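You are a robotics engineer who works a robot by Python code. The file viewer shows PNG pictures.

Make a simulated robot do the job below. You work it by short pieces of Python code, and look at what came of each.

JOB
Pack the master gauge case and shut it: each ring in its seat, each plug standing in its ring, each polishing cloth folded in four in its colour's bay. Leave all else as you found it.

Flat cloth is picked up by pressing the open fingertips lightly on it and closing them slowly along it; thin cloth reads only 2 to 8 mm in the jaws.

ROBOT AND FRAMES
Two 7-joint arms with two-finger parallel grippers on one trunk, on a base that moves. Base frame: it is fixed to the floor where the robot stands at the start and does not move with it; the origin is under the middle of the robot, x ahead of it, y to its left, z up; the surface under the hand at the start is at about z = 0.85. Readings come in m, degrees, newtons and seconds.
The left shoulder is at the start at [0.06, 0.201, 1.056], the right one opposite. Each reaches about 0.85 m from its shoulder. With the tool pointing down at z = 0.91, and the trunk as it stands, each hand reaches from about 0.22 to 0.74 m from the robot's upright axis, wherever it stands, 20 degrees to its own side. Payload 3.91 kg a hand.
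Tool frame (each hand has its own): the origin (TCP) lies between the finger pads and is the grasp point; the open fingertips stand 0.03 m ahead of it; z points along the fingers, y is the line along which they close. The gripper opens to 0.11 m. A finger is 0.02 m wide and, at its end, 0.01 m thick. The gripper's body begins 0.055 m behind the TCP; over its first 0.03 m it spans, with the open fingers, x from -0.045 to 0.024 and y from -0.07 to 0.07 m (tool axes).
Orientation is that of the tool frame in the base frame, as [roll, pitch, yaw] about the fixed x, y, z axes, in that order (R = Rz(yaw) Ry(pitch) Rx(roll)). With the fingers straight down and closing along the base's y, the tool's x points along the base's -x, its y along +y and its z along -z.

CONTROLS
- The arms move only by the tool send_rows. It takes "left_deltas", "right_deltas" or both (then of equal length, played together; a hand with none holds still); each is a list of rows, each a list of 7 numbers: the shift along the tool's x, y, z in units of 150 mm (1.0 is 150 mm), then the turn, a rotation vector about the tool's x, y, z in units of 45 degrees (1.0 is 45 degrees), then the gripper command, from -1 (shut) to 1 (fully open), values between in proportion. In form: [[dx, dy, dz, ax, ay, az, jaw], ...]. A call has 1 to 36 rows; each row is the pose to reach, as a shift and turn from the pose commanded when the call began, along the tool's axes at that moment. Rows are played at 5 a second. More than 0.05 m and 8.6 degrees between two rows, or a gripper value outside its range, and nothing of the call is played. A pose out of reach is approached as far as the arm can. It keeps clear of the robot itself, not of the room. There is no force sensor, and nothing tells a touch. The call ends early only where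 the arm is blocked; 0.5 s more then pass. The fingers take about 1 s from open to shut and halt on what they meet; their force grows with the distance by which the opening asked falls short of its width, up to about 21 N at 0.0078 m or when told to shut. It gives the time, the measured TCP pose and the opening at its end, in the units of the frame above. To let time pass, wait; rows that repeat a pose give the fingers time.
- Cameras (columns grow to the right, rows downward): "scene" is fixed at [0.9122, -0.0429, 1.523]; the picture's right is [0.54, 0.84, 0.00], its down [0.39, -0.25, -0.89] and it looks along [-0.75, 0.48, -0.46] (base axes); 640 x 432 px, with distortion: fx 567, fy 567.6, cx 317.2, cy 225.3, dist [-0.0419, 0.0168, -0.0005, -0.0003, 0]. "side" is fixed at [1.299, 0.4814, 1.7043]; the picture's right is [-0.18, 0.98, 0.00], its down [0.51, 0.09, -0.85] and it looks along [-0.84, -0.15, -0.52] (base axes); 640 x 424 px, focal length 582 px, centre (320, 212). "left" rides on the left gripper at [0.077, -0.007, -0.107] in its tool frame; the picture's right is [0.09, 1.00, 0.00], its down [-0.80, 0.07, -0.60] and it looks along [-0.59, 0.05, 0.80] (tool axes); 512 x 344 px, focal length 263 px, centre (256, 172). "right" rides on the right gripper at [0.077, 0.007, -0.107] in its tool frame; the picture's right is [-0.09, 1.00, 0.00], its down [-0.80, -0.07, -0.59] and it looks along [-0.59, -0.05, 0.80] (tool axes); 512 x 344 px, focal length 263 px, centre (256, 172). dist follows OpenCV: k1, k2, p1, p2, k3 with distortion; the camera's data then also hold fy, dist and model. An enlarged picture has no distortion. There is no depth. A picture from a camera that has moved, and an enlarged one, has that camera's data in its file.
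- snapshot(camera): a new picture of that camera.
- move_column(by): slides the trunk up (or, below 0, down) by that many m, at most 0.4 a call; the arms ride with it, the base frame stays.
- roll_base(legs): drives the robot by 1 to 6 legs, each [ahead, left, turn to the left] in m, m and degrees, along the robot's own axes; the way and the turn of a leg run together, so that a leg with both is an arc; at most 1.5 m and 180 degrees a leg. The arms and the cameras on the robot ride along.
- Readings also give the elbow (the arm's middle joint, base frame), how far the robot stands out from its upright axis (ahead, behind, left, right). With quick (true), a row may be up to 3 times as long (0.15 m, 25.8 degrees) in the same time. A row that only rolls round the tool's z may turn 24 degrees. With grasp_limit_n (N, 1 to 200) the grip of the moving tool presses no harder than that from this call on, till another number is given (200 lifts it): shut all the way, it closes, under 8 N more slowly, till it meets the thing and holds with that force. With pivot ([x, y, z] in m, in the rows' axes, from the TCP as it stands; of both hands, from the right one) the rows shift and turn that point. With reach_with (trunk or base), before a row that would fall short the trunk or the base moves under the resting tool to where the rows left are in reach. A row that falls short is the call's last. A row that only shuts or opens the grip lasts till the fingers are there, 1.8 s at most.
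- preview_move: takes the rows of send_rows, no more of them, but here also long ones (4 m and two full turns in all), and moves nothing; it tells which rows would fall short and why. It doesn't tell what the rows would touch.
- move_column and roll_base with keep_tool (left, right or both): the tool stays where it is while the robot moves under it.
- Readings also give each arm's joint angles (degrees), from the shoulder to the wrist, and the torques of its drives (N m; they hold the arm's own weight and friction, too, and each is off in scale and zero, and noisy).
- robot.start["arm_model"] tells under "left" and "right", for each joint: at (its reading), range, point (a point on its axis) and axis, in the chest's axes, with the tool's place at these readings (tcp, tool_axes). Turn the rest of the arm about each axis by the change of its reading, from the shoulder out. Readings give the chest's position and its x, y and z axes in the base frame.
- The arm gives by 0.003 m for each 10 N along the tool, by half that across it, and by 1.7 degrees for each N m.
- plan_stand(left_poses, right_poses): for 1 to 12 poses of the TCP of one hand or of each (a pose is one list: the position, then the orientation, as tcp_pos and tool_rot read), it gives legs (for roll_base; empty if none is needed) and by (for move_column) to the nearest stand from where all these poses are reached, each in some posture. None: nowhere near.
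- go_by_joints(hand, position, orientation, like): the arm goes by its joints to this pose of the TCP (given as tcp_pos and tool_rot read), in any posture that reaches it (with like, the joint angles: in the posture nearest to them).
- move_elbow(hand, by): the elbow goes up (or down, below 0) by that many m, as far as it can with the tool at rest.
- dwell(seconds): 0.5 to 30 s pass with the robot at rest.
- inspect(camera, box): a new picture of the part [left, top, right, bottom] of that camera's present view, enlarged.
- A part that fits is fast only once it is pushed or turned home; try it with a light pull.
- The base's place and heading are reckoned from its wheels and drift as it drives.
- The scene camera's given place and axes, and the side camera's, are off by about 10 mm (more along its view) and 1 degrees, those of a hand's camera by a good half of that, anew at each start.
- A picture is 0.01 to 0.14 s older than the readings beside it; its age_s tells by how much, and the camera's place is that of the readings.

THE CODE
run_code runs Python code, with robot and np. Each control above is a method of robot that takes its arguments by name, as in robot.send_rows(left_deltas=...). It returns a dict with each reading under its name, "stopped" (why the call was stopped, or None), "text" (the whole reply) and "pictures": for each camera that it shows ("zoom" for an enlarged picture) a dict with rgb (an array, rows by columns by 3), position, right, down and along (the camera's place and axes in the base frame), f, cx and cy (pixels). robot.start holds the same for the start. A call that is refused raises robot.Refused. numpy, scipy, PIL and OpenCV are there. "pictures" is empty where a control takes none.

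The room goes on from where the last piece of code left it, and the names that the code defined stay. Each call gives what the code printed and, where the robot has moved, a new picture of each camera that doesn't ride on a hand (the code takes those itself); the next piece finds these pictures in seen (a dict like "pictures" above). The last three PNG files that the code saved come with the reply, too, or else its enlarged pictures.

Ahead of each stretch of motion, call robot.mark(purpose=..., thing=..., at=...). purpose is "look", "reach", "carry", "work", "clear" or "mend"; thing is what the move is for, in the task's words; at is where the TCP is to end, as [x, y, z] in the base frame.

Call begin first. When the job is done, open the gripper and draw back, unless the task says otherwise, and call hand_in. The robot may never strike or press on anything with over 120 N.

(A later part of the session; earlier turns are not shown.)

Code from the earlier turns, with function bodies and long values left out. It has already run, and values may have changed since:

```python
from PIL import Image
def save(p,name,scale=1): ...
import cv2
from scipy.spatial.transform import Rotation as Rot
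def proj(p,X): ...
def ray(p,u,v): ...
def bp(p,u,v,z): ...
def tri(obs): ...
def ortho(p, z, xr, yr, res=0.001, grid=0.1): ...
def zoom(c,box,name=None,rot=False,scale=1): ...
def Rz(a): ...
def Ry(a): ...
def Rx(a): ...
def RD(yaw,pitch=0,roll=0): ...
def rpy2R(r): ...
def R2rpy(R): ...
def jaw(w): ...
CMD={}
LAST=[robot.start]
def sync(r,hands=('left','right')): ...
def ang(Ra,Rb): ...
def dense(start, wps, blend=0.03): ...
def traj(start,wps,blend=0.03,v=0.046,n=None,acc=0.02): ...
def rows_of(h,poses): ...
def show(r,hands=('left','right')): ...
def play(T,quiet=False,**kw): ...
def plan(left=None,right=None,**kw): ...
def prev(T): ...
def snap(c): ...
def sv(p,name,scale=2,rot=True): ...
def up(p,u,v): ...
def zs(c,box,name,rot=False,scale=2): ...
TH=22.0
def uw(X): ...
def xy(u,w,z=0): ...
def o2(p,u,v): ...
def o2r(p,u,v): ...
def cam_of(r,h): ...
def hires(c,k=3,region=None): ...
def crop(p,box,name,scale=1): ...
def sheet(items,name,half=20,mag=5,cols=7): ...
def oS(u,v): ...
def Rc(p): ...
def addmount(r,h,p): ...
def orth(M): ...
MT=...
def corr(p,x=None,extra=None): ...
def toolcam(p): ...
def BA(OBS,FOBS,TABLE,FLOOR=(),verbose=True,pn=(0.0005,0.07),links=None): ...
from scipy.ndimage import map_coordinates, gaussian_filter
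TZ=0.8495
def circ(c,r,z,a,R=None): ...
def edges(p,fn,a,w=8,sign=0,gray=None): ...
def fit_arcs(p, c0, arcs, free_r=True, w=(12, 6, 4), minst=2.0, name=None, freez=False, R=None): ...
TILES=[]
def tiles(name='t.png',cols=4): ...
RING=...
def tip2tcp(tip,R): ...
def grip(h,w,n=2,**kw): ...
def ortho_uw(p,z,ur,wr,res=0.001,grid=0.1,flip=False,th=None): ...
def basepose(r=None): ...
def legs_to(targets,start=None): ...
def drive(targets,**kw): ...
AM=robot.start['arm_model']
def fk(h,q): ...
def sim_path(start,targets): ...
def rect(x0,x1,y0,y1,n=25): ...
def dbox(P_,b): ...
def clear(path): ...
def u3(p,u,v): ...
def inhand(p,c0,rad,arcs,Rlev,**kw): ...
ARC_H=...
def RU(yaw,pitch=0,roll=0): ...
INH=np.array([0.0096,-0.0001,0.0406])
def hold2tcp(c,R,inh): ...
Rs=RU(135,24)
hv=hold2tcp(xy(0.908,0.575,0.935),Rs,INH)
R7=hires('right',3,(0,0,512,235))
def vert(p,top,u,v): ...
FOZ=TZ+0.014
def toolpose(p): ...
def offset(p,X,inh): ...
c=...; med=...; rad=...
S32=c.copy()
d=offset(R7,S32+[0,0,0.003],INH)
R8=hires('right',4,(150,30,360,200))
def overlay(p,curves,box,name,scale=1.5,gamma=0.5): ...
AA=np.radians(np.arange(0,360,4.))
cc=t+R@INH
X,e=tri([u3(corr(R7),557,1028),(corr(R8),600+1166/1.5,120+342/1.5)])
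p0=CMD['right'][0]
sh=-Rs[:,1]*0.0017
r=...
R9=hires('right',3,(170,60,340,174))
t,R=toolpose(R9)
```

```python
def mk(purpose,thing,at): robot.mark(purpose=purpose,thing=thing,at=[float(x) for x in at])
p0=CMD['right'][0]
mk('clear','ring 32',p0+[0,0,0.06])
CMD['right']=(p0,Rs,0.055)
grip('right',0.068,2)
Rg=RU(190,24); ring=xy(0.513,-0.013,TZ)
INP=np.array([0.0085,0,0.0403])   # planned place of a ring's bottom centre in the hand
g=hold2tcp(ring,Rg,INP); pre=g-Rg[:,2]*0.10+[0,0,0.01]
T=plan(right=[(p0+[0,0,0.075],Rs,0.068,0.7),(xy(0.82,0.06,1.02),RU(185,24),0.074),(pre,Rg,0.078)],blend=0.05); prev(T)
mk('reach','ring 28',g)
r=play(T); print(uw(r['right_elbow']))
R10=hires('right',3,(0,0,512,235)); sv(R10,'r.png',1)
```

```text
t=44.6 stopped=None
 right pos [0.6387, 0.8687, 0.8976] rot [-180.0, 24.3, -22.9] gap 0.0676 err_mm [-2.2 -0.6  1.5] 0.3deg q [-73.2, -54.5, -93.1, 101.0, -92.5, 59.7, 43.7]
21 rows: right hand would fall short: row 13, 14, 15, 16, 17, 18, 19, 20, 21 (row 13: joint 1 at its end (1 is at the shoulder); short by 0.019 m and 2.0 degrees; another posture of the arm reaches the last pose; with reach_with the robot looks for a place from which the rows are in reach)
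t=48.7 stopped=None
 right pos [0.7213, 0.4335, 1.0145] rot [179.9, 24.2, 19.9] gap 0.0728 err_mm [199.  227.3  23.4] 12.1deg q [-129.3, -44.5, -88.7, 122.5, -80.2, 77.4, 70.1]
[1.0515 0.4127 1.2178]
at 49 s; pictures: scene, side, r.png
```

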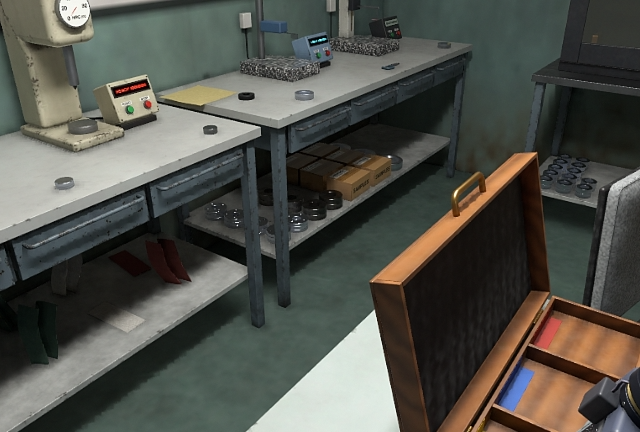

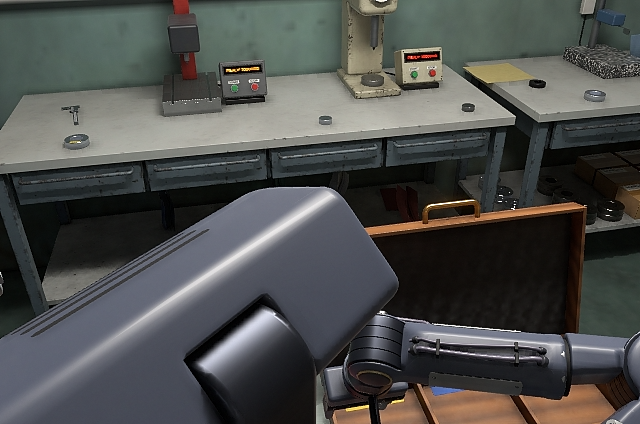

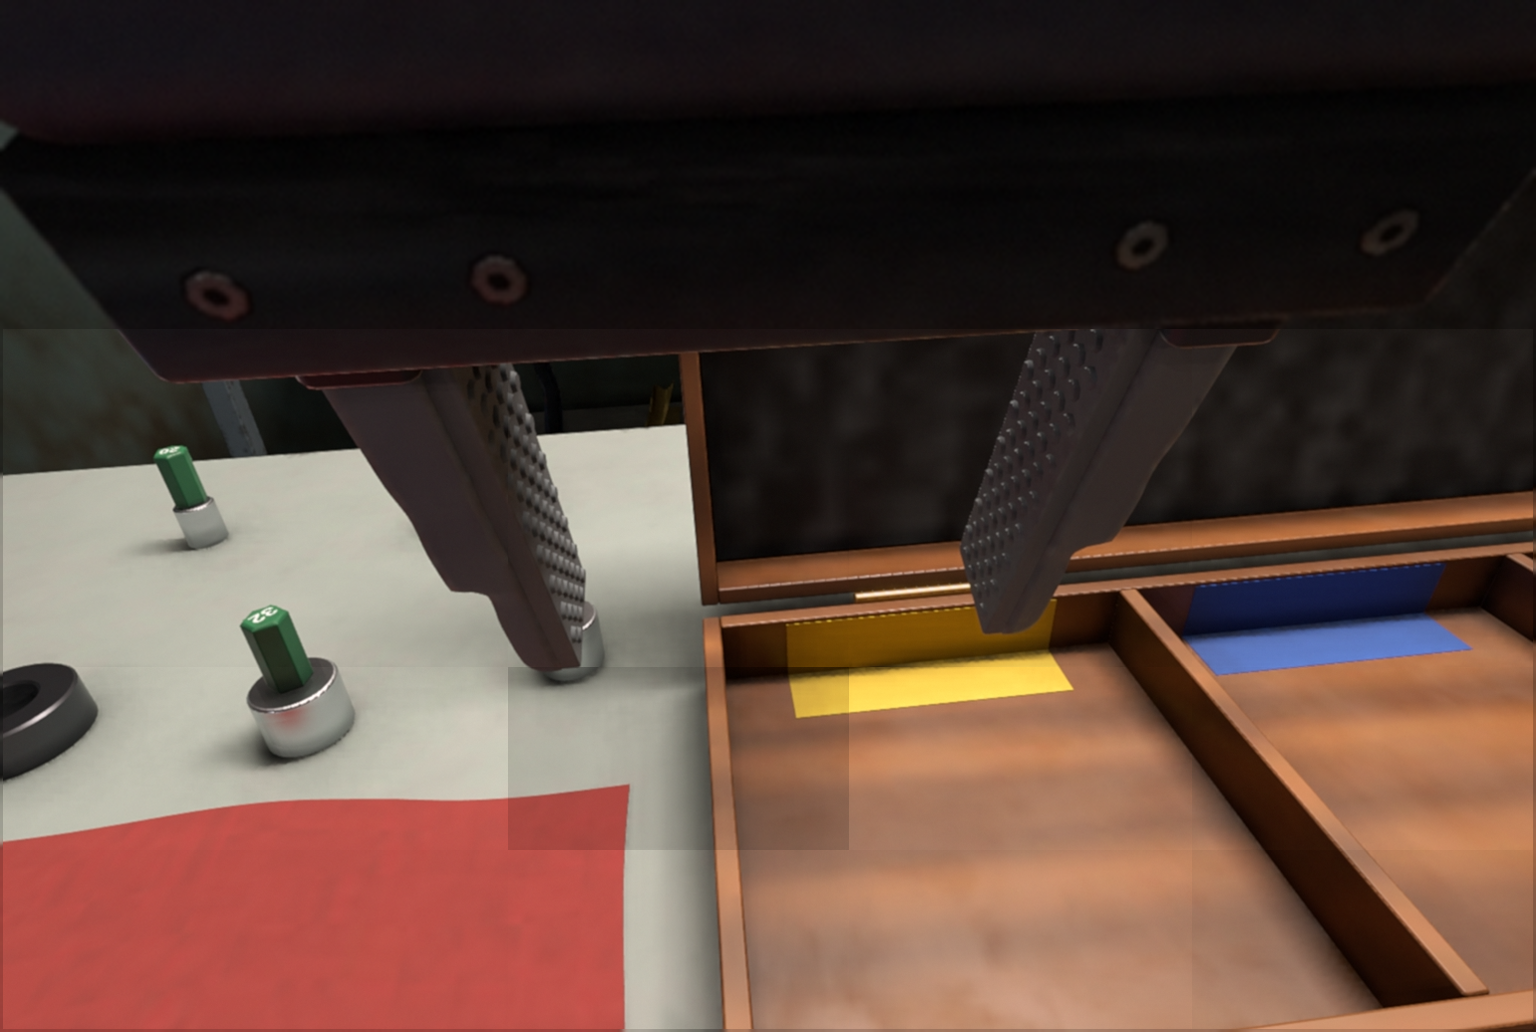

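```python
print(r['text'])
sync(r,['right']); CMD['right']=CMD['right'][:2]+(0.073,)
def chest(r=None):
    r=r or LAST[0]; return np.array(r['chest position']),orth(np.array(r['chest axes']).T)
def fkw(h,q,ch=None):
    cp,ca=ch or chest(); p,R,pts=fk(h,q); return ca@p+cp,ca@R,[ca@x+cp for x in pts]
def jac(h,q,ch=None):
    cp,ca=ch or chest(); m=AM[h]; R=np.eye(3); t=np.zeros(3); A=[];Pt=[]
    for a,p,qi,q0 in zip(m['axis'],m['point'],q,m['at']):
        a=np.array(a)/np.linalg.norm(a); p=np.array(p); Pt.append(R@p+t); A.append(R@a)
        Ri=Rot.from_rotvec(a*np.radians(qi-q0)).as_matrix(); t=t+R@(p-Ri@p); R=R@Ri
    tcp=R@np.array(m['tcp'])+t
    J=np.array([np.r_[ca@np.cross(a,tcp-p),ca@a] for a,p in zip(A,Pt)]).T
    return J,ca@tcp+cp,ca@R@orth(np.array(m['tool_axes']).T)
def ik(h,p,R,q0,it=30,ch=None):
    q=np.array(q0,float)
    for i in range(it):
        J,pp,RR=jac(h,q,ch); e=np.r_[p-pp,Rot.from_matrix(R@RR.T).as_rotvec()]
        if np.abs(e).max()<1e-5: break
        dq=J.T@np.linalg.solve(J@J.T+1e-4*np.eye(6),e); dq*=min(1,0.3/np.abs(dq).max()); q+=np.degrees(dq)
    return q,np.abs(e).max()
def simq(h,poses,q0=None,ch=None):
    q=np.array(q0 if q0 is not None else LAST[0][h+'_joint angles'],float); out=[]
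    for p,R,_ in poses: q,e=ik(h,p,R,q,ch=ch); out.append(q.copy())
    return np.array(out)
q0=[-60.2,-20.0,-15.7,111.2,-44.0,104.9,93.7]; pa,Ra,_=fkw('right',q0)
print(simq('right',traj((pa,Ra,0),[(hv,Rs,0)]),q0)[-1].round(1),'seen -72.1 -48.3 -84.8 96.3 -82.5 66.7 38.1')
qn=np.array(r['right_joint angles'])
for like in ([-30,60,-20,50,0,70,0],[-10,60,10,50,-20,70,0],[10,60,40,50,-30,70,0],[25,65,70,50,-60,70,0]):
    q,e=ik('right',pre,Rg,like); print(q.round(0),e,'elbow',uw(fkw('right',q)[2][3]))
    for s in (0.15,0.3,0.45,0.6,0.75,0.9):
        p_,R_,pts=fkw('right',qn+s*(q-qn)); print('   ',s,uw(p_),'wrist',uw(pts[5]),'elb',uw(pts[3]))
print(uw(pre),uw(CMD['left'][0]))
```

```text
clock: 48.7
left_tcp_pos: [0.9745, 0.05, 1.3696]
left_tool_rot: [179.9, 35.0, 42.7]
left_finger_gap: 0.11
left_joint angles: [36.7, -25.1, 40.4, 77.8, -16.4, 88.8, 17.1]
left_joint torques: [-0.27, -0.26, 0.88, -4.51, -0.21, -0.56, -0.02]
left_elbow: [1.3068, 0.2317, 1.3754]
right_tcp_pos: [0.7213, 0.4335, 1.0145]
right_tool_rot: [179.9, 24.2, 19.9]
right_finger_gap: 0.0728
right_joint angles: [-129.3, -44.5, -88.7, 122.5, -80.2, 77.4, 70.1]
right_joint torques: [-3.38, 10.4, 5.44, -2.82, -0.48, -0.42, 0.03]
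right_elbow: [0.8203, 0.7765, 1.2178]
right hand out of reach, approached as far as the arm can: row 13 (row 13: joint 1 at its end (1 is at the shoulder); short by 0.019 m and 2.0 degrees)
right joints allow a turn about the tool's z of: [100.0, -240.0]
trunk travel left (down, up): [-0.5, 0.09]
robot x, y, heading: [1.1771, 0.4257, -159.5]
stands out: [0.443, 0.287, 0.348, 0.53]
chest position: [1.1753, 0.422, 1.0557]
chest axes: [[-0.9358, -0.3525, -0.0009], [0.3525, -0.9358, 0.0003], [-0.001, 0.0, 1.0]]
[-71.9 -47.2 -85.9  96.7 -81.5  65.6  38.1] seen -72.1 -48.3 -84.8 96.3 -82.5 66.7 38.1
[-29.  60. -24.  53.  -1.  51.   5.] 7.004864061022076e-07 elbow [0.9352 0.084  1.2615]
    0.15 [0.811  0.1935 1.107 ] wrist [0.9119 0.1769 1.2847] elb [1.1327 0.3973 1.2828]
    0.3 [0.8021 0.2097 1.196 ] wrist [0.9194 0.1781 1.3611] elb [1.1859 0.3388 1.339 ]
    0.45 [0.7802 0.1781 1.2559] wrist [0.9086 0.1353 1.4099] elb [1.1945 0.2559 1.3781]
    0.6 [0.7308 0.1162 1.2621] wrist [0.8615 0.0719 1.4137] elb [1.1561 0.172  1.3911]
    0.75 [0.6608 0.0524 1.2028] wrist [0.7828 0.019  1.3642] elb [1.0814 0.109  1.3711]
    0.9 [0.5937 0.0091 1.0869] wrist [ 6.9440e-01 -1.0000e-04  1.2653e+00] elb [0.9913 0.0811 1.3161]
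[-19.  59.   1.  53. -28.  53.  18.] 5.933614000253051e-06 elbow [0.9197 0.1353 1.2524]
    0.15 [0.8046 0.1971 1.1263] wrist [0.9199 0.1755 1.2944] elb [1.1363 0.3999 1.2811]
    0.3 [0.7975 0.2106 1.229 ] wrist [0.9346 0.1664 1.3747] elb [1.1898 0.3419 1.337 ]
    0.45 [0.7765 0.1688 1.2902] wrist [0.9242 0.1103 1.4197] elb [1.1942 0.2605 1.3766]
    0.6 [0.7245 0.0982 1.2847] wrist [0.8721 0.0397 1.4144] elb [1.1483 0.1824 1.3894]
    0.75 [0.6538 0.0348 1.2086] wrist [ 0.788  -0.0093  1.3572] elb [1.0664 0.131  1.3678]
    0.9 [5.9090e-01 2.0000e-04 1.0839e+00] wrist [ 0.6964 -0.0143  1.2591] elb [0.9735 0.1199 1.3096]
[-10.  60.  22.  53. -48.  58.  25.] 7.109152423412368e-07 elbow [0.9051 0.1721 1.2306]
    0.15 [0.8018 0.2005 1.1436] wrist [0.9276 0.173  1.3031] elb [1.1402 0.4003 1.2816]
    0.3 [0.7988 0.2082 1.2581] wrist [0.9488 0.1521 1.386 ] elb [1.1935 0.3398 1.3385]
    0.45 [0.7784 0.1533 1.3185] wrist [0.9382 0.0822 1.4253] elb [1.1923 0.2569 1.3778]
    0.6 [0.7227 0.0737 1.3003] wrist [0.8816 0.0051 1.4101] elb [1.1375 0.1822 1.3878]
    0.75 [0.6506 0.012  1.2095] wrist [ 0.7937 -0.0393  1.3469] elb [1.0479 0.141  1.3602]
    0.9 [ 0.59   -0.0115  1.0799] wrist [ 0.6992 -0.0296  1.2524] elb [0.954  0.1456 1.2937]
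[  0.  67.  52.  53. -76.  69.  32.] 8.374857862758489e-08 elbow [0.8834 0.2097 1.1777]
    0.15 [0.8012 0.2033 1.1712] wrist [0.9405 0.1653 1.3167] elb [1.1461 0.3978 1.2856]
    0.3 [0.8073 0.194  1.3019] wrist [0.9718 0.1211 1.4002] elb [1.1975 0.3293 1.345 ]
    0.45 [0.7876 0.1117 1.3555] wrist [0.9609 0.0275 1.4255] elb [1.1847 0.2406 1.3824]
    0.6 [0.7265 0.0171 1.314 ] wrist [ 0.9    -0.0584  1.3929] elb [1.1133 0.1691 1.3836]
    0.75 [ 0.6529 -0.0382  1.2044] wrist [ 0.8089 -0.0937  1.3253] elb [1.0119 0.1428 1.3403]
    0.9 [ 0.5924 -0.0375  1.0742] wrist [ 0.707  -0.058   1.2429] elb [0.9203 0.1693 1.2538]
[ 0.5616 -0.0044  0.9911] [ 0.9227 -0.319   1.371 ]
at 49 s; pictures: none, as the robot has not moved
```

```python
def segdist(P_,a,b):
    t=np.clip(((P_-a)@(b-a))/((b-a)@(b-a)+1e-12),0,1); return np.linalg.norm(P_-(a+t[:,None]*(b-a)),axis=1)
def hand_pts(p,R,g=0.11):
    L=[[x,y,z] for x in (-0.01,0.01) for y in (-g/2-0.012,g/2+0.012) for z in (0.03,0,-0.03)]
    L+=[[x,y,z] for x in (-0.045,0.03) for y in (-0.07,0,0.07) for z in (-0.055,-0.085,-0.12)]
    L+=[[0.077+x,y,-0.107+z] for x in (-0.02,0.03) for y in (-0.03,0.03) for z in (-0.03,0.015)]
    return p+np.array(L)@R.T
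def lid_dist(Pw):
    Q=np.asarray(Pw)@Rz(TH); a=np.radians(15.5); e1=np.array([-np.sin(a),0,np.cos(a)]); e2=np.array([-np.cos(a),0,-np.sin(a)])
    d=Q-np.array([0.674,0,0.886]); s=d@e1; t=d@e2; w=Q[:,1]
    db=lambda x,lo,hi: np.maximum(0,np.maximum(lo-x,x-hi))
    return np.minimum(np.sqrt(db(s,0,0.29)**2+db(t,0,0.042)**2+db(w,0.117,0.632)**2),np.sqrt(db(s,0.29,0.325)**2+db(t,0.01,0.03)**2+db(w,0.32,0.43)**2))
def arm_clear(h,q,g=0.11,ch=None):
    p,R,pts=fkw(h,q,ch); s=np.linspace(0,1,8)[:,None]
    return min(lid_dist(hand_pts(p,R,g)).min(),lid_dist(pts[3]+s*(pts[5]-pts[3])).min()-0.055,lid_dist(pts[5]+s*(p-R[:,2]*0.13-pts[5])).min()-0.05)
pn=fkw('right',qn)[0]; res=[]
for tgt in ((0.74,0.0,1.06),(0.78,0.02,1.10),(0.70,-0.01,1.10),(0.78,0.02,1.16),(0.83,0.08,1.1),(0.70,0.0,1.2)):
    for like in ([-40,35,-15,80,0,70,20],[-20,35,10,80,-20,70,20],[0,40,35,80,-40,70,20],[20,45,55,80,-60,70,30]):
        q,e=ik('right',xy(*tgt),RU(188,24),like); Q=[qn+s*(q-qn) for s in np.linspace(0,1,15)]; Pp=np.array([fkw('right',x)[0] for x in Q])
        print(tgt,q.round(0),'dev %.3f'%segdist(Pp,pn,xy(*tgt)).max(),'lid %.3f'%min(arm_clear('right',x) for x in Q),'zmax %.2f'%Pp[:,2].max())
```

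```text
(0.74, 0.0, 1.06) [-47.  30. -24.  95. -18.  44.  25.] dev 0.157 lid 0.092 zmax 1.18
(0.74, 0.0, 1.06) [-28.  28.   2.  95. -36.  49.  38.] dev 0.188 lid 0.092 zmax 1.21
(0.74, 0.0, 1.06) [ -9.  31.  29.  95. -51.  56.  48.] dev 0.215 lid 0.092 zmax 1.23
(0.74, 0.0, 1.06) [  7.  39.  54.  95. -65.  67.  56.] dev 0.238 lid 0.092 zmax 1.25
(0.78, 0.02, 1.1) [-51.  20. -24.  99. -21.  50.  28.] dev 0.135 lid 0.128 zmax 1.17
(0.78, 0.02, 1.1) [-28.  19.   5.  99. -34.  54.  37.] dev 0.167 lid 0.128 zmax 1.20
(0.78, 0.02, 1.1) [ -5.  22.  34.  99. -46.  60.  45.] dev 0.194 lid 0.128 zmax 1.22
(0.78, 0.02, 1.1) [ 12.  30.  60.  99. -58.  69.  54.] dev 0.214 lid 0.128 zmax 1.25
(0.7, -0.01, 1.1) [-44.  34. -22.  81. -15.  53.  21.] dev 0.184 lid 0.079 zmax 1.22
(0.7, -0.01, 1.1) [-27.  33.   4.  81. -33.  57.  32.] dev 0.213 lid 0.079 zmax 1.25
(0.7, -0.01, 1.1) [-11.  36.  30.  81. -49.  64.  41.] dev 0.237 lid 0.079 zmax 1.27
(0.7, -0.01, 1.1) [  2.  43.  53.  81. -64.  74.  48.] dev 0.258 lid 0.079 zmax 1.29
(0.78, 0.02, 1.16) [-52.  18. -23.  90. -21.  61.  26.] dev 0.136 lid 0.144 zmax 1.21
(0.78, 0.02, 1.16) [-29.  17.   7.  90. -31.  64.  34.] dev 0.164 lid 0.144 zmax 1.23
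(0.78, 0.02, 1.16) [ -7.  20.  36.  90. -42.  69.  41.] dev 0.188 lid 0.144 zmax 1.25
(0.78, 0.02, 1.16) [ 10.  28.  62.  90. -54.  77.  48.] dev 0.201 lid 0.144 zmax 1.27
(0.83, 0.08, 1.1) [-51.   7. -25. 111. -27.  51.  28.] dev 0.092 lid 0.163 zmax 1.14
(0.83, 0.08, 1.1) [-22.   6.   6. 111. -32.  52.  32.] dev 0.122 lid 0.163 zmax 1.17
(0.83, 0.08, 1.1) [  7.   8.  37. 111. -37.  55.  36.] dev 0.149 lid 0.163 zmax 1.19
(0.83, 0.08, 1.1) [ 33.  15.  70. 111. -47.  61.  44.] dev 0.169 lid 0.163 zmax 1.21
(0.7, 0.0, 1.2) [-44.  32. -20.  65. -15.  70.  17.] dev 0.190 lid 0.091 zmax 1.27
(0.7, 0.0, 1.2) [-28.  31.   7.  65. -30.  74.  26.] dev 0.211 lid 0.091 zmax 1.30
(0.7, 0.0, 1.2) [-13.  34.  33.  65. -46.  80.  34.] dev 0.230 lid 0.091 zmax 1.32
(0.7, 0.0, 1.2) [ -3.  40.  56.  65. -60.  87.  39.] dev 0.244 lid 0.091 zmax 1.34
at 49 s; pictures: none, as the robot has not moved
```

```python
def check(T,verbose=True):
    N=max(len(t) for t in T.values()); out={}
    for h,t in T.items():
        Q=simq(h,t); rg=np.array(AM[h]['range']); mg=np.minimum(Q-rg[:,0],rg[:,1]-Q).min(0)
        cl=min(arm_clear(h,q,p[2]) for q,p in zip(Q,t)) if LID_OPEN else 9
        if verbose: print(h,'end q',Q[-1].round(0),'margins',mg.round(0),'lid %.3f'%cl,'elbow',uw(fkw(h,Q[-1])[2][3]).round(2),'maxstep %.0f'%(np.abs(np.diff(Q,axis=0)).max() if len(Q)>1 else 0))
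        out[h]=(mg.min(),cl,Q)
    idx=np.unique(np.linspace(0,N-1,min(N,36)).round().astype(int))
    r=robot.preview_move(**{h+'_deltas':rows_of(h,[t[min(i,len(t)-1)] for i in idx]) for h,t in T.items()})
    ok='every row is in reach' in r['text']
    if not ok or verbose: print(N,'rows:',r['text'])
    return ok,out
LID_OPEN=True
def go(T,minlid=0.012,verbose=True,**kw):
    ok,out=check(T,verbose)
    if not ok or min(o[1] for o in out.values())<minlid: raise RuntimeError('not played')
    r=play(T,**kw)
    if 'out of reach' in r['text']: print(r['text']); sync(r,T.keys()); raise RuntimeError('short')
    return r
tp=xy(0.80,0.04,1.09); q,e=ik('right',tp,RU(188,24),[0,19,38,103,-45,58,42]); print(q.round(0))
Q=[qn+s*(q-qn) for s in np.linspace(0,1,15)]; print(segdist(np.array([fkw('right',x)[0] for x in Q]),pn,tp).max())
mk('reach','ring 28',g)
r=robot.go_by_joints(hand='right',position=[float(x) for x in tp],orientation=[float(x) for x in R2rpy(RU(188,24))],like=[float(x) for x in q])
LAST[0]=r; CMD['right']=(tp,RU(188,24),0.073); show(r,['right'])
T=plan(right=[(pre,Rg,0.078)]); r=go(T,0.03)
R11=hires('right',3,(0,0,512,235)); sv(R11,'r.png',1)
```

```text
[  0.  18.  37. 105. -45.  57.  45.]
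0.18385921061882576
t=53.2 stopped=None
 right pos [0.7262, 0.3372, 1.091] rot [-179.7, 23.8, 29.9] gap 0.0728 err_mm [-0.6  0.4  1. ] 0.4deg q [-1.4, 17.2, 35.0, 105.3, -44.2, 56.7, 44.6]
right end q [ -7.  61.  29.  53. -55.  60.  27.] margins [122.  57. 113.  48. 109.  55. 127.] lid 0.038 elbow [0.9  0.18 1.22] maxstep 11
8 rows: every row is in reach
t=55.4 stopped=None
 right pos [0.5242, 0.2059, 0.9921] rot [-179.8, 23.9, 32.0] gap 0.0776 err_mm [ 1.9 -0.3  1. ] 0.2deg q [-7.4, 60.5, 28.1, 54.1, -54.2, 60.1, 27.8]
at 55 s; pictures: scene, side, r.png
```

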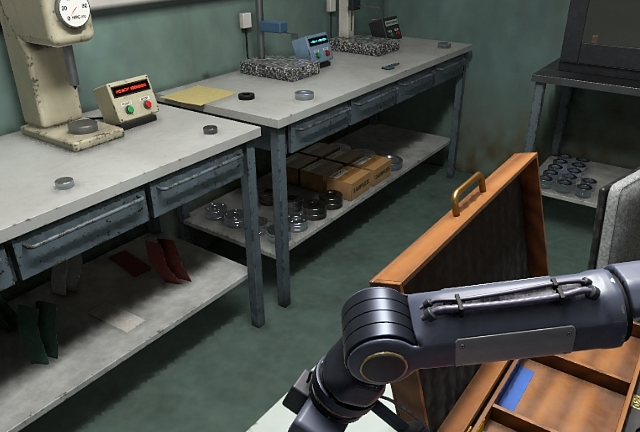

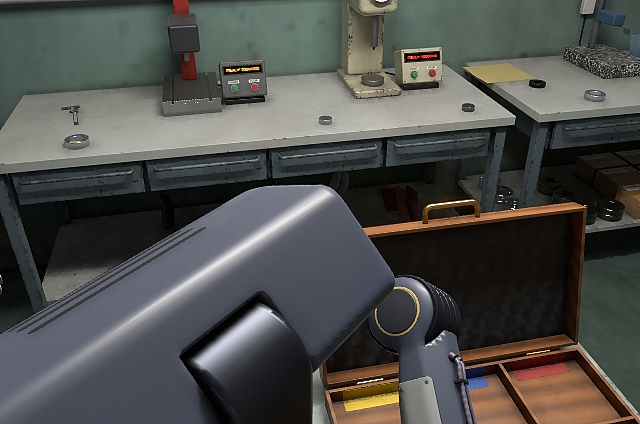

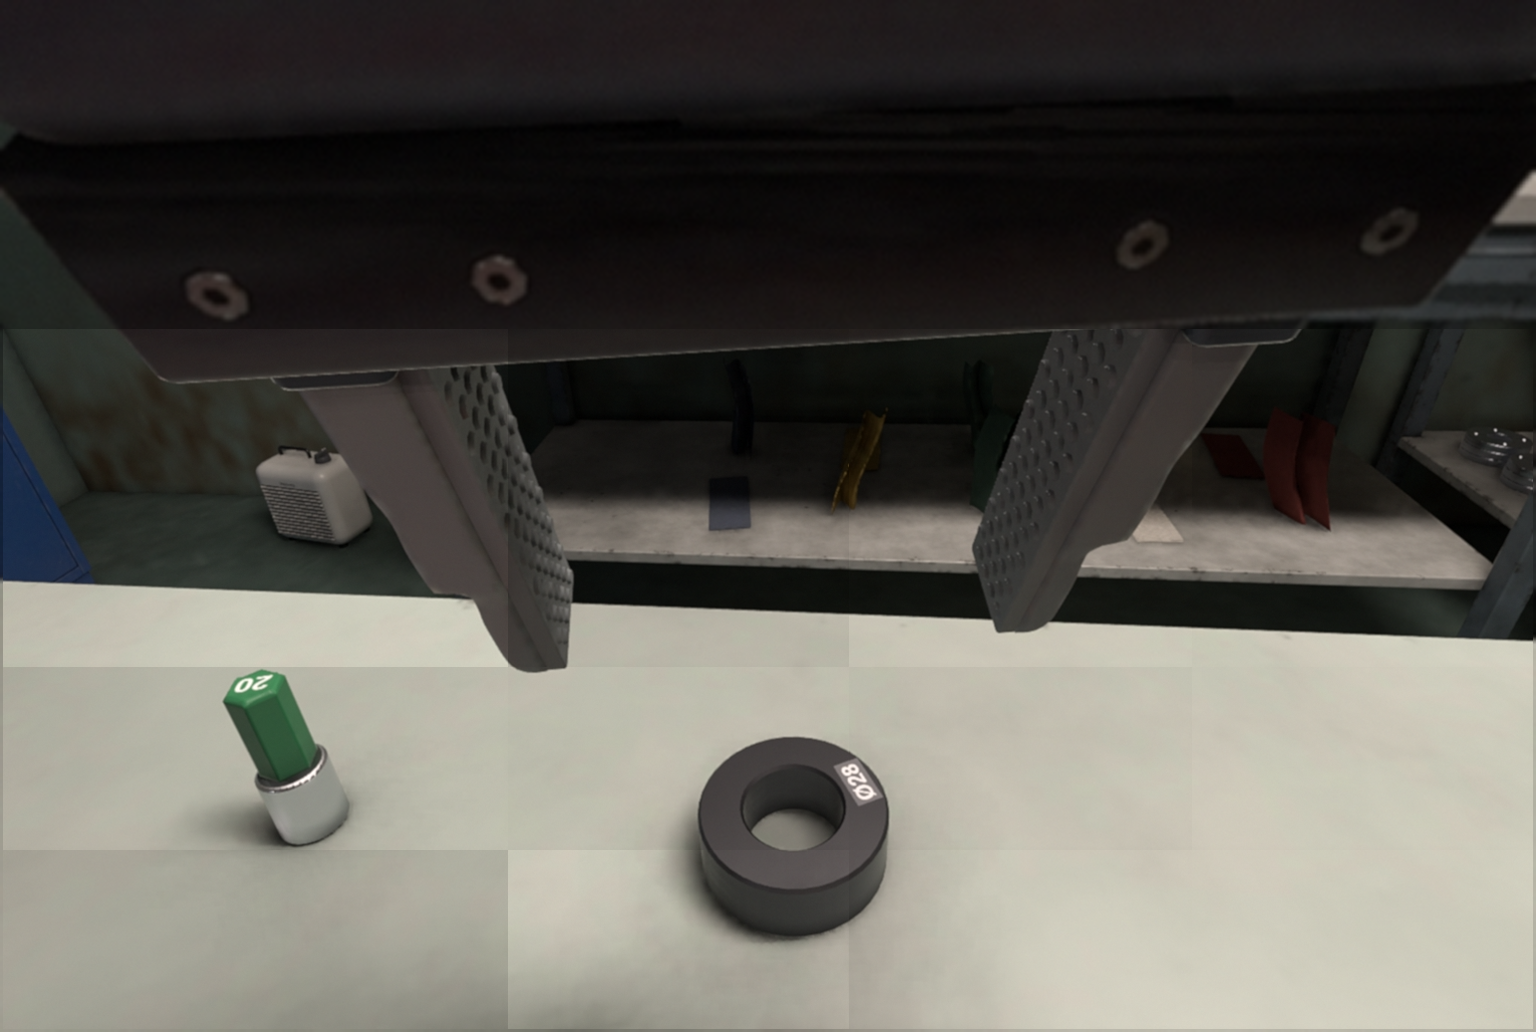

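```python
RO={32:0.030,28:0.0272,24:0.0245,20:0.0217,16:0.019}; RI={k:k/2000+0.0009 for k in RO}
def fit_ring(p,c0,n,z=None,free_r=True,w=(14,6,4)):
    c0=np.array(c0,float); c0[2]=TZ if z is None else z
    c,rad,med=fit_arcs(p,list(c0)+[dict(o=RO[n],i=RI[n])],RING,w=w,free_r=free_r,name='ring%d'%n); print('ring',n,uw(c),rad,med); return c,rad
def pick_ring(h,p,c,n,Rg,open_w):
    d=offset(p,c,INP); t,R=toolpose(p); g=CMD[h][0]+d
    mk('reach','ring %d'%n,g)
    go(plan(**{h:[(g-Rg[:,2]*0.035,Rg,open_w),(g,Rg,open_w-0.003,0.4)]}))
    r=grip(h,0.0,1); return g,r
c28,rad=fit_ring(R11,bp(corr(R11),1536-793,1032-810,TZ+0.02),28); tiles()
RO[28]=rad['o']; RI[28]=rad['i']
g,r=pick_ring('right',R11,c28,28,Rg,0.074)
```

```text
ring 28 [ 0.5155 -0.0088  0.8495] {'o': np.float64(0.02754), 'i': np.float64(0.01483)} 0.4
right end q [ -6.  75.  26.  43. -56.  54.  24.] margins [122.  43. 119.  41. 108.  56. 144.] lid 0.036 elbow [0.87 0.16 1.15] maxstep 4
6 rows: every row is in reach
t=57.8 stopped=None
 right pos [0.4866, 0.19, 0.8862] rot [179.9, 23.8, 31.9] gap 0.0712 err_mm [-1.2  0.2 -1.4] 0.2deg q [-6.5, 74.8, 24.9, 42.9, -54.8, 53.4, 23.9]
t=59.8 stopped=None
 right pos [0.4865, 0.1899, 0.8862] rot [179.9, 24.0, 32.0] gap 0.0533 err_mm [-1.3  0.1 -1.4] 0.1deg q [-6.5, 74.7, 24.8, 43.2, -54.8, 53.1, 24.0]
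at 60 s; pictures: scene, side, t.png
```

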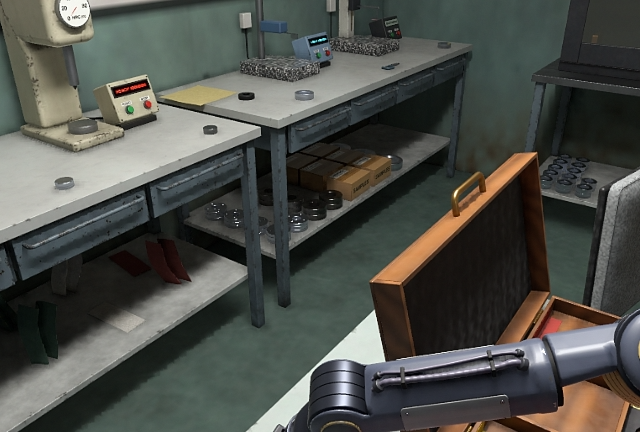

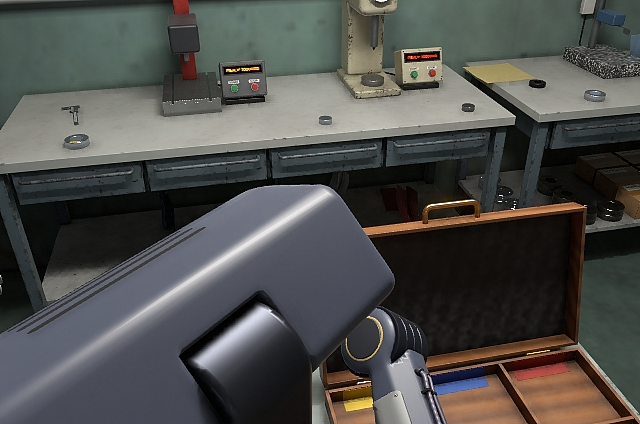

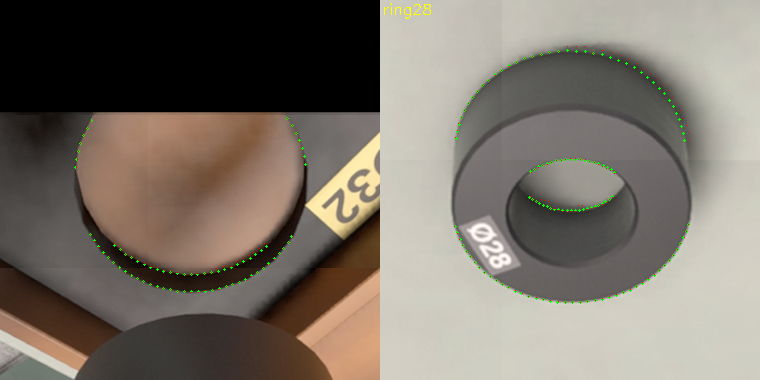

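```python
def in_hand_ring(h,n,c0=None,pitch=24,p=None):
    p=p or hires(h,3,(170,66,340,180))
    c,rad,med=inhand(p,INP if c0 is None else c0,dict(o=RO[n],i=RI[n]),ARC_H,RD(0,pitch).T,free_r=False,w=(16,8,4,3),minst=1); print('in hand',c.round(4),med); return c,p
RO[28]=0.02725; RI[28]=0.0149
Hp=hires('right',3,(170,66,340,180)); t,R=toolpose(Hp); i0=R.T@(c28-t); i0[1]=0; print(i0)
INH,_=in_hand_ring('right',28,i0,p=Hp)
SEAT={32:S32,28:xy(0.9088,0.4736,FOZ),24:xy(0.9063,0.375,FOZ),20:xy(0.904,0.277,FOZ),16:xy(0.9015,0.178,FOZ)}
Rs=RU(140,24); hv=hold2tcp(SEAT[28]+[0,0,0.03],Rs,INH); g=CMD['right'][0]
T=plan(right=[(g+[0,0,0.03],Rg,0,0.6),(g+xy(0.06,0,0.105),Rg,0),(xy(0.83,0.03,1.0),RU(182,24),0),(hv+[0,0,0.06],Rs,0),(hv,Rs,0,0.6)],blend=0.04)
check(T); tiles()
```

```text
[0.0088022  0.         0.03638253]
in hand [ 0.0085 -0.0012  0.0411] 1.03
right end q [ 33.  10. -13. 117. -26.  17.  13.] margins [ 96.  44. 121.  23. 106.  59. 104.] lid 0.037 elbow [1.15 0.3  1.36] maxstep 12
22 rows: every row is in reach
at 60 s; pictures: scene, side, t.png
```

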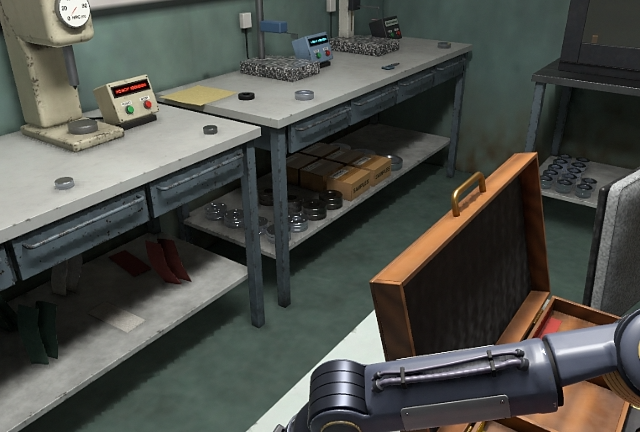

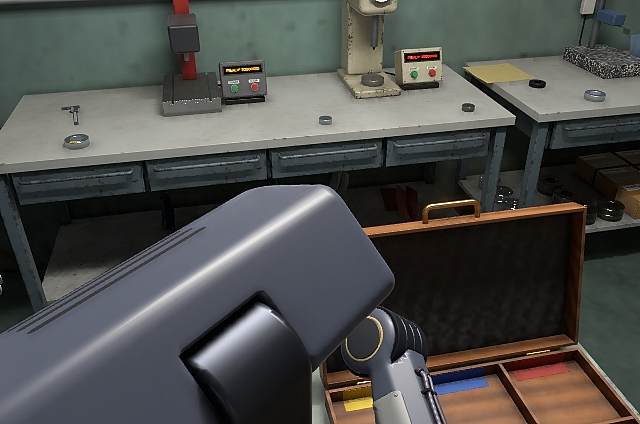

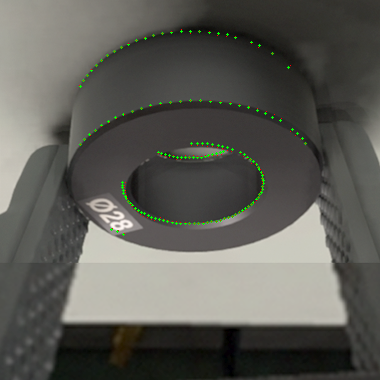

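```python
INH=i0.copy(); hv=hold2tcp(SEAT[28]+[0,0,0.03],Rs,INH)
T=plan(right=[(g+[0,0,0.03],Rg,0,0.6),(g+xy(0.06,0,0.105),Rg,0),(xy(0.83,0.03,1.0),RU(182,24),0),(hv+[0,0,0.06],Rs,0),(hv,Rs,0,0.6)],blend=0.04)
mk('carry','ring 28',hv-[0,0,0.038]); r=go(T,verbose=False)
R12=hires('right',3,(90,0,420,200)); crop(R12,(270,0,1260,600),'r.png',1.4)
INH,_=in_hand_ring('right',28,i0,p=R12); tiles()
```

```text
t=65.2 stopped=None
 right pos [0.6722, 0.7782, 0.9312] rot [180.0, 23.7, -17.9] gap 0.0533 err_mm [0.6 0.7 0.9] 0.3deg q [33.5, 10.6, -12.6, 116.1, -25.4, 16.8, 12.0]
in hand [ 0.008  -0.0004  0.0394] 0.68
at 65 s; pictures: scene, side, r.png, t.png
```

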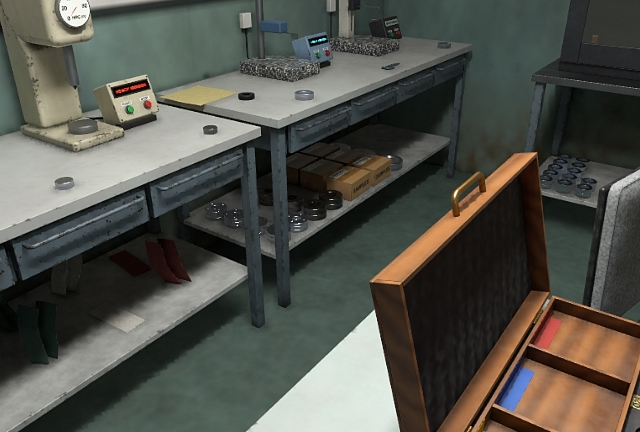

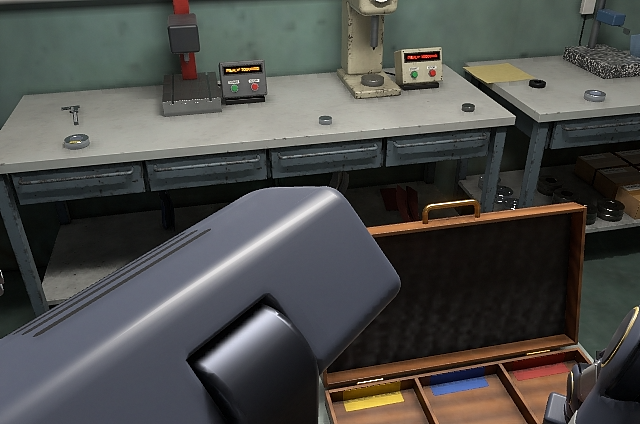

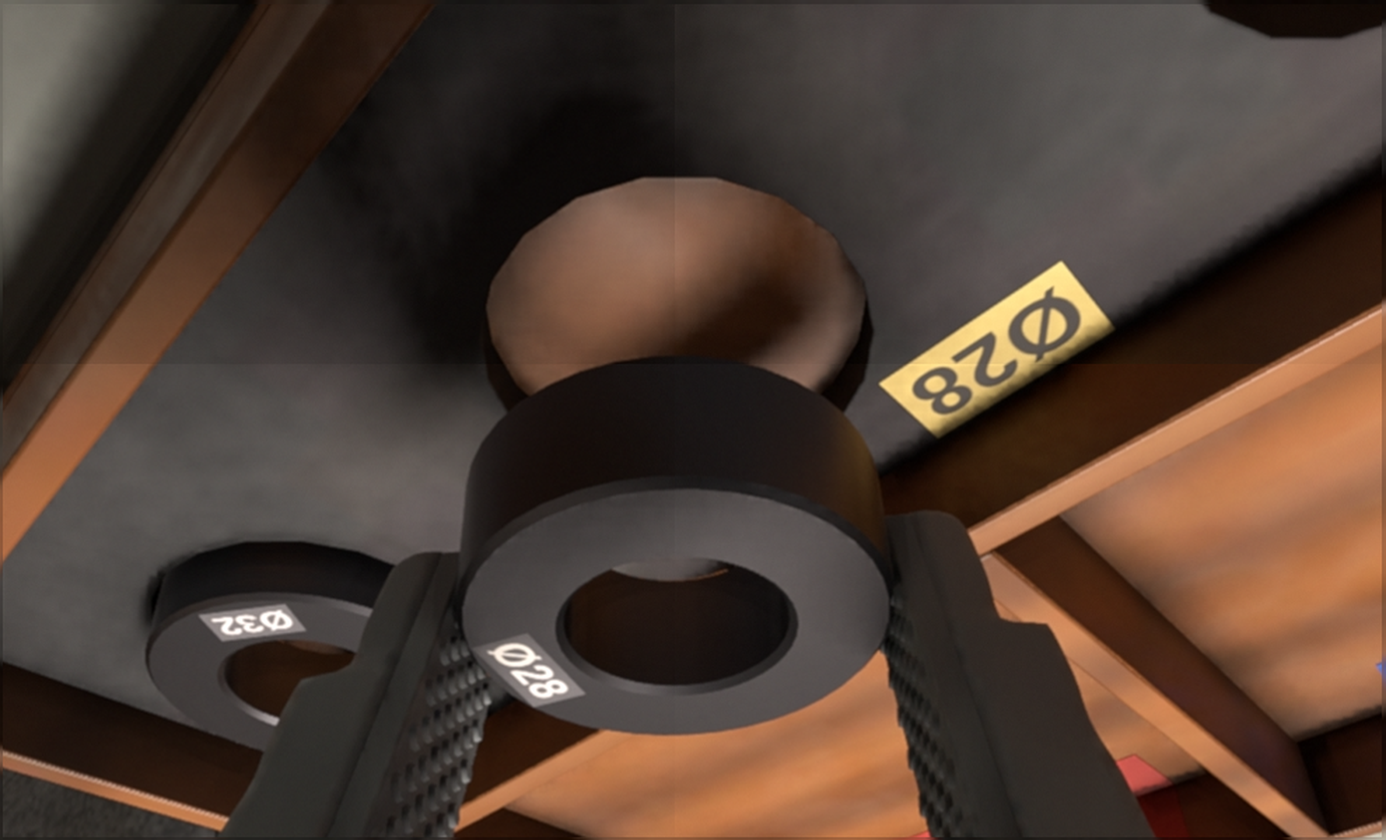

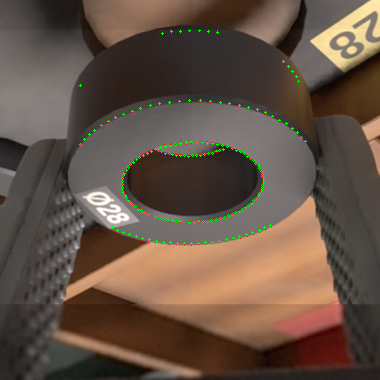

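```python
from scipy.optimize import minimize
def gradmaps(p,s):
    I=np.log(p['rgb'].astype(float)+12); I=gaussian_filter(I,(s,s,0)); gy,gx=np.gradient(I,axis=(0,1)); return gx*s,gy*s
def score_curves(q,G,curves):
    tot=0
    for X in curves:
        uv=proj(q,X); t=np.gradient(uv,axis=0); t/=np.linalg.norm(t,axis=1)[:,None]+1e-9; n=np.stack([t[:,1],-t[:,0]],1)
        co=[uv[:,1]-0.5,uv[:,0]-0.5]; d=np.zeros(len(uv))
        for k in range(3): d+=(map_coordinates(G[0][...,k],co,order=1)*n[:,0]+map_coordinates(G[1][...,k],co,order=1)*n[:,1])**2
        tot+=np.sqrt(np.sqrt(d)+0.003).sum()
    return tot
def fit_model(p,model,x0,spread,nstart=30,prior=None,sig=(3,1.2),name='',seed=0):
    q=corr(p); rs=np.random.RandomState(seed); x0=np.array(x0,float); spread=np.array(spread,float)
    uv=np.vstack([proj(q,X) for X in model(x0)]); lo=np.maximum(uv.min(0)-70,0).astype(int); hi=(uv.max(0)+70).astype(int)
    sub=dict(q); sub['rgb']=p['rgb'][lo[1]:hi[1],lo[0]:hi[0]]; sub['cx']=q['cx']-lo[0]; sub['cy']=q['cy']-lo[1]
    Gs=[gradmaps(sub,s) for s in sig]
    def f(y,G): return -score_curves(sub,G,model(x0+y*spread))+(prior(x0+y*spread) if prior else 0)
    Y=rs.uniform(-1,1,(nstart*25,len(x0))); Y[0]=0; Y=Y[np.argsort([f(y,Gs[0]) for y in Y])[:max(3,nstart//5)]]
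    out=[]
    for y in Y:
        for G,st in zip(Gs,(0.2,0.07)):
            s=minimize(f,y,args=(G,),method='Nelder-Mead',options=dict(initial_simplex=np.vstack([y,y+st*np.eye(len(y))]),xatol=0.004,fatol=0.005,maxfev=500)); y=s.x
        out.append((s.fun,y))
    out.sort(key=lambda a:a[0]); x=x0+out[0][1]*spread
    uv=np.vstack([proj(q,X) for X in model(x)]); ce=(uv.min(0)+uv.max(0))/2; m=380/(max(uv.max(0)-uv.min(0))*1.2+10); l=ce-190/m
    t=cv2.warpAffine(p['rgb'],np.array([[m,0,-m*(l[0]-0.5)-0.5],[0,m,-m*(l[1]-0.5)-0.5]]),(380,380),flags=cv2.INTER_CUBIC); t=np.clip((t/255.)**0.6*255,0,255).astype(np.uint8)
    for a in (uv-l)*m: cv2.circle(t,(int(a[0]),int(a[1])),1,(255,0,255),-1)
    cv2.putText(t,name,(2,14),0,0.5,(255,255,0),1); TILES.append(t)
    return x,[round(o[0],1) for o in out]
def arc(c,r,z,az,a0,a1,R=None,st=5.): return circ(c,r,z,az+np.radians(np.arange(a0,a1+0.1,st)),R)
def ring_curves(c,R,cam,n,bottom=True):
    d=R.T@(c-cam); az=np.arctan2(d[1],d[0]); ro,ri=RO[n],RI[n]
    L=[arc(c,ro-0.001,0.020,az,-60,60,R),arc(c,ro-0.001,0.020,az,110,250,R),arc(c,ro,0.019,az,115,245,R),arc(c,ri+0.0009,0.020,az,0,355,R),arc(c,ri,0.0191,az,-60,60,R)]
    if bottom: L.append(arc(c,ro-0.0002,0.0008,az,105,255,R))
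    return L
def in_hand_ring(p,n,c0,pitch=24):
    q=toolcam(p); cam=corr(q)['position']; R0=RD(0,pitch).T
    def model(x):
        R=R0@Ry(x[3]); return ring_curves(x[:3]-R[:,2]*0.015,R,cam,n)
    x,s=fit_model(q,model,list(c0+R0[:,2]*0.015)+[0],[0.003,0.001,0.004,2],prior=lambda x:(x[1]/0.0007)**2*0.5+(x[3]/2)**2*0.5,name='held %d'%n)
    c=x[:3]-(R0@Ry(x[3]))[:,2]*0.015; print('in hand',c.round(4),'tilt %.1f'%x[3],s); return c,x[3]
def fit_seat(p,n,c0,a=(95,265),free_r=True):
    cam=corr(p)['position']
    def model(x):
        c=np.array([x[0],x[1],FOZ]); d=c-cam; return [arc(c,x[2],0,np.arctan2(d[1],d[0]),a[0],a[1],None,3)]
    r0=RO[n]+0.0012
    x,s=fit_model(p,model,[c0[0],c0[1],r0],[0.004,0.004,0.0005],prior=lambda x:((x[2]-r0)/(0.001 if free_r else 0.0002))**2*0.3,name='seat %d'%n)
    c=np.array([x[0],x[1],FOZ]); print('seat',n,uw(c),'r %.4f'%x[2],s); return c
print(in_hand_ring(R7,32,np.array([0.0096,0,0.0406])))
INH,tl=in_hand_ring(R12,28,i0); in_hand_ring(Hp,28,i0)
SEAT[28]=fit_seat(R12,28,SEAT[28],(70,290)); tiles()
```

```text
in hand [ 0.0098 -0.0001  0.0409] tilt 0.0 [np.float64(-85.1), np.float64(-85.1), np.float64(-85.1), np.float64(-85.1), np.float64(-85.1), np.float64(-85.1)]
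(array([ 0.00976065, -0.00013382,  0.04094127]), np.float64(0.03517896870910203))
in hand [ 0.0102 -0.0001  0.0366] tilt -0.4 [np.float64(-84.8), np.float64(-84.8), np.float64(-84.8), np.float64(-84.8), np.float64(-84.8), np.float64(-84.8)]
in hand [ 0.0105 -0.      0.0357] tilt -0.1 [np.float64(-81.7), np.float64(-81.7), np.float64(-81.7), np.float64(-81.7), np.float64(-81.7), np.float64(-81.7)]
seat 28 [0.9083 0.4727 0.8635] r 0.0288 [np.float64(-47.2), np.float64(-47.2), np.float64(-47.2), np.float64(-47.2), np.float64(-47.2), np.float64(-47.2)]
at 65 s; pictures: t.png
```

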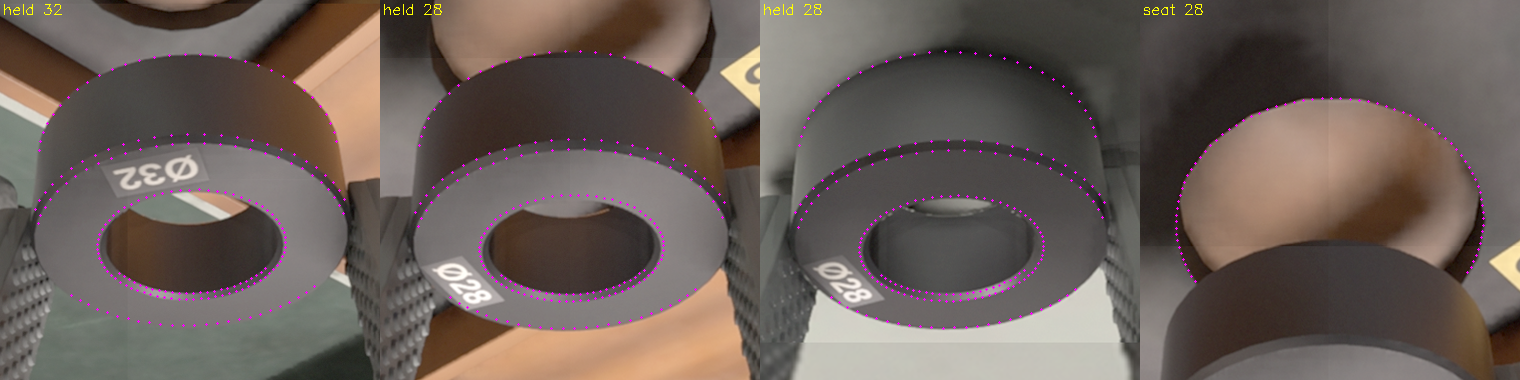

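```python
def insert(h,p,target,inh,above=0.003,name=None,depth=0.006):
    # target: world point at the mouth; lowers the held part's point inh to depth below it
    d=offset(p,target,inh); p0,R,gw=CMD[h]; m=p0+d
    print('shift mm',(d*1000).round(1))
    wps=[(m+[0,0,min(0.012,-d[2]*0.55)],R,gw,0.3),(m+[0,0,above],R,gw,0.15),(m-[0,0,depth],R,gw,0.1)]
    r=go(plan(**{h:wps},blend=0.002),verbose=False)
    s=snap(h); s['cam']=h; print('left to go mm',(offset(s,target-[0,0,depth],inh)*1000).round(1), 'torques',r[h+'_joint torques']); return r
mk('carry','ring 28',CMD['right'][0]+offset(R12,SEAT[28],INH)-[0,0,0.006])
r=insert('right',R12,SEAT[28],INH,depth=0.0058)
R13=hires('right',3,(170,60,340,174)); t,R=toolpose(R13)
overlay(R13,[(circ(SEAT[28],0.0288,0,AA),(0,255,0))],(450,90,1080,600),'a.png',2)
```

```text
shift mm [ -1.1  -1.1 -30. ]
t=66.6 stopped=None
 right pos [0.6706, 0.775, 0.8988] rot [179.9, 24.0, -17.9] gap 0.0528 err_mm [ 0.  -1.3  4.3] 0.2deg q [33.3, 15.7, -14.8, 117.1, -27.1, 10.3, 14.0]
left to go mm [-1.7  0.7 -3.9] torques [-1.94, -7.7, 1.61, -3.41, 0.07, -0.93, -0.02]
at 67 s; pictures: scene, side, a.png
```

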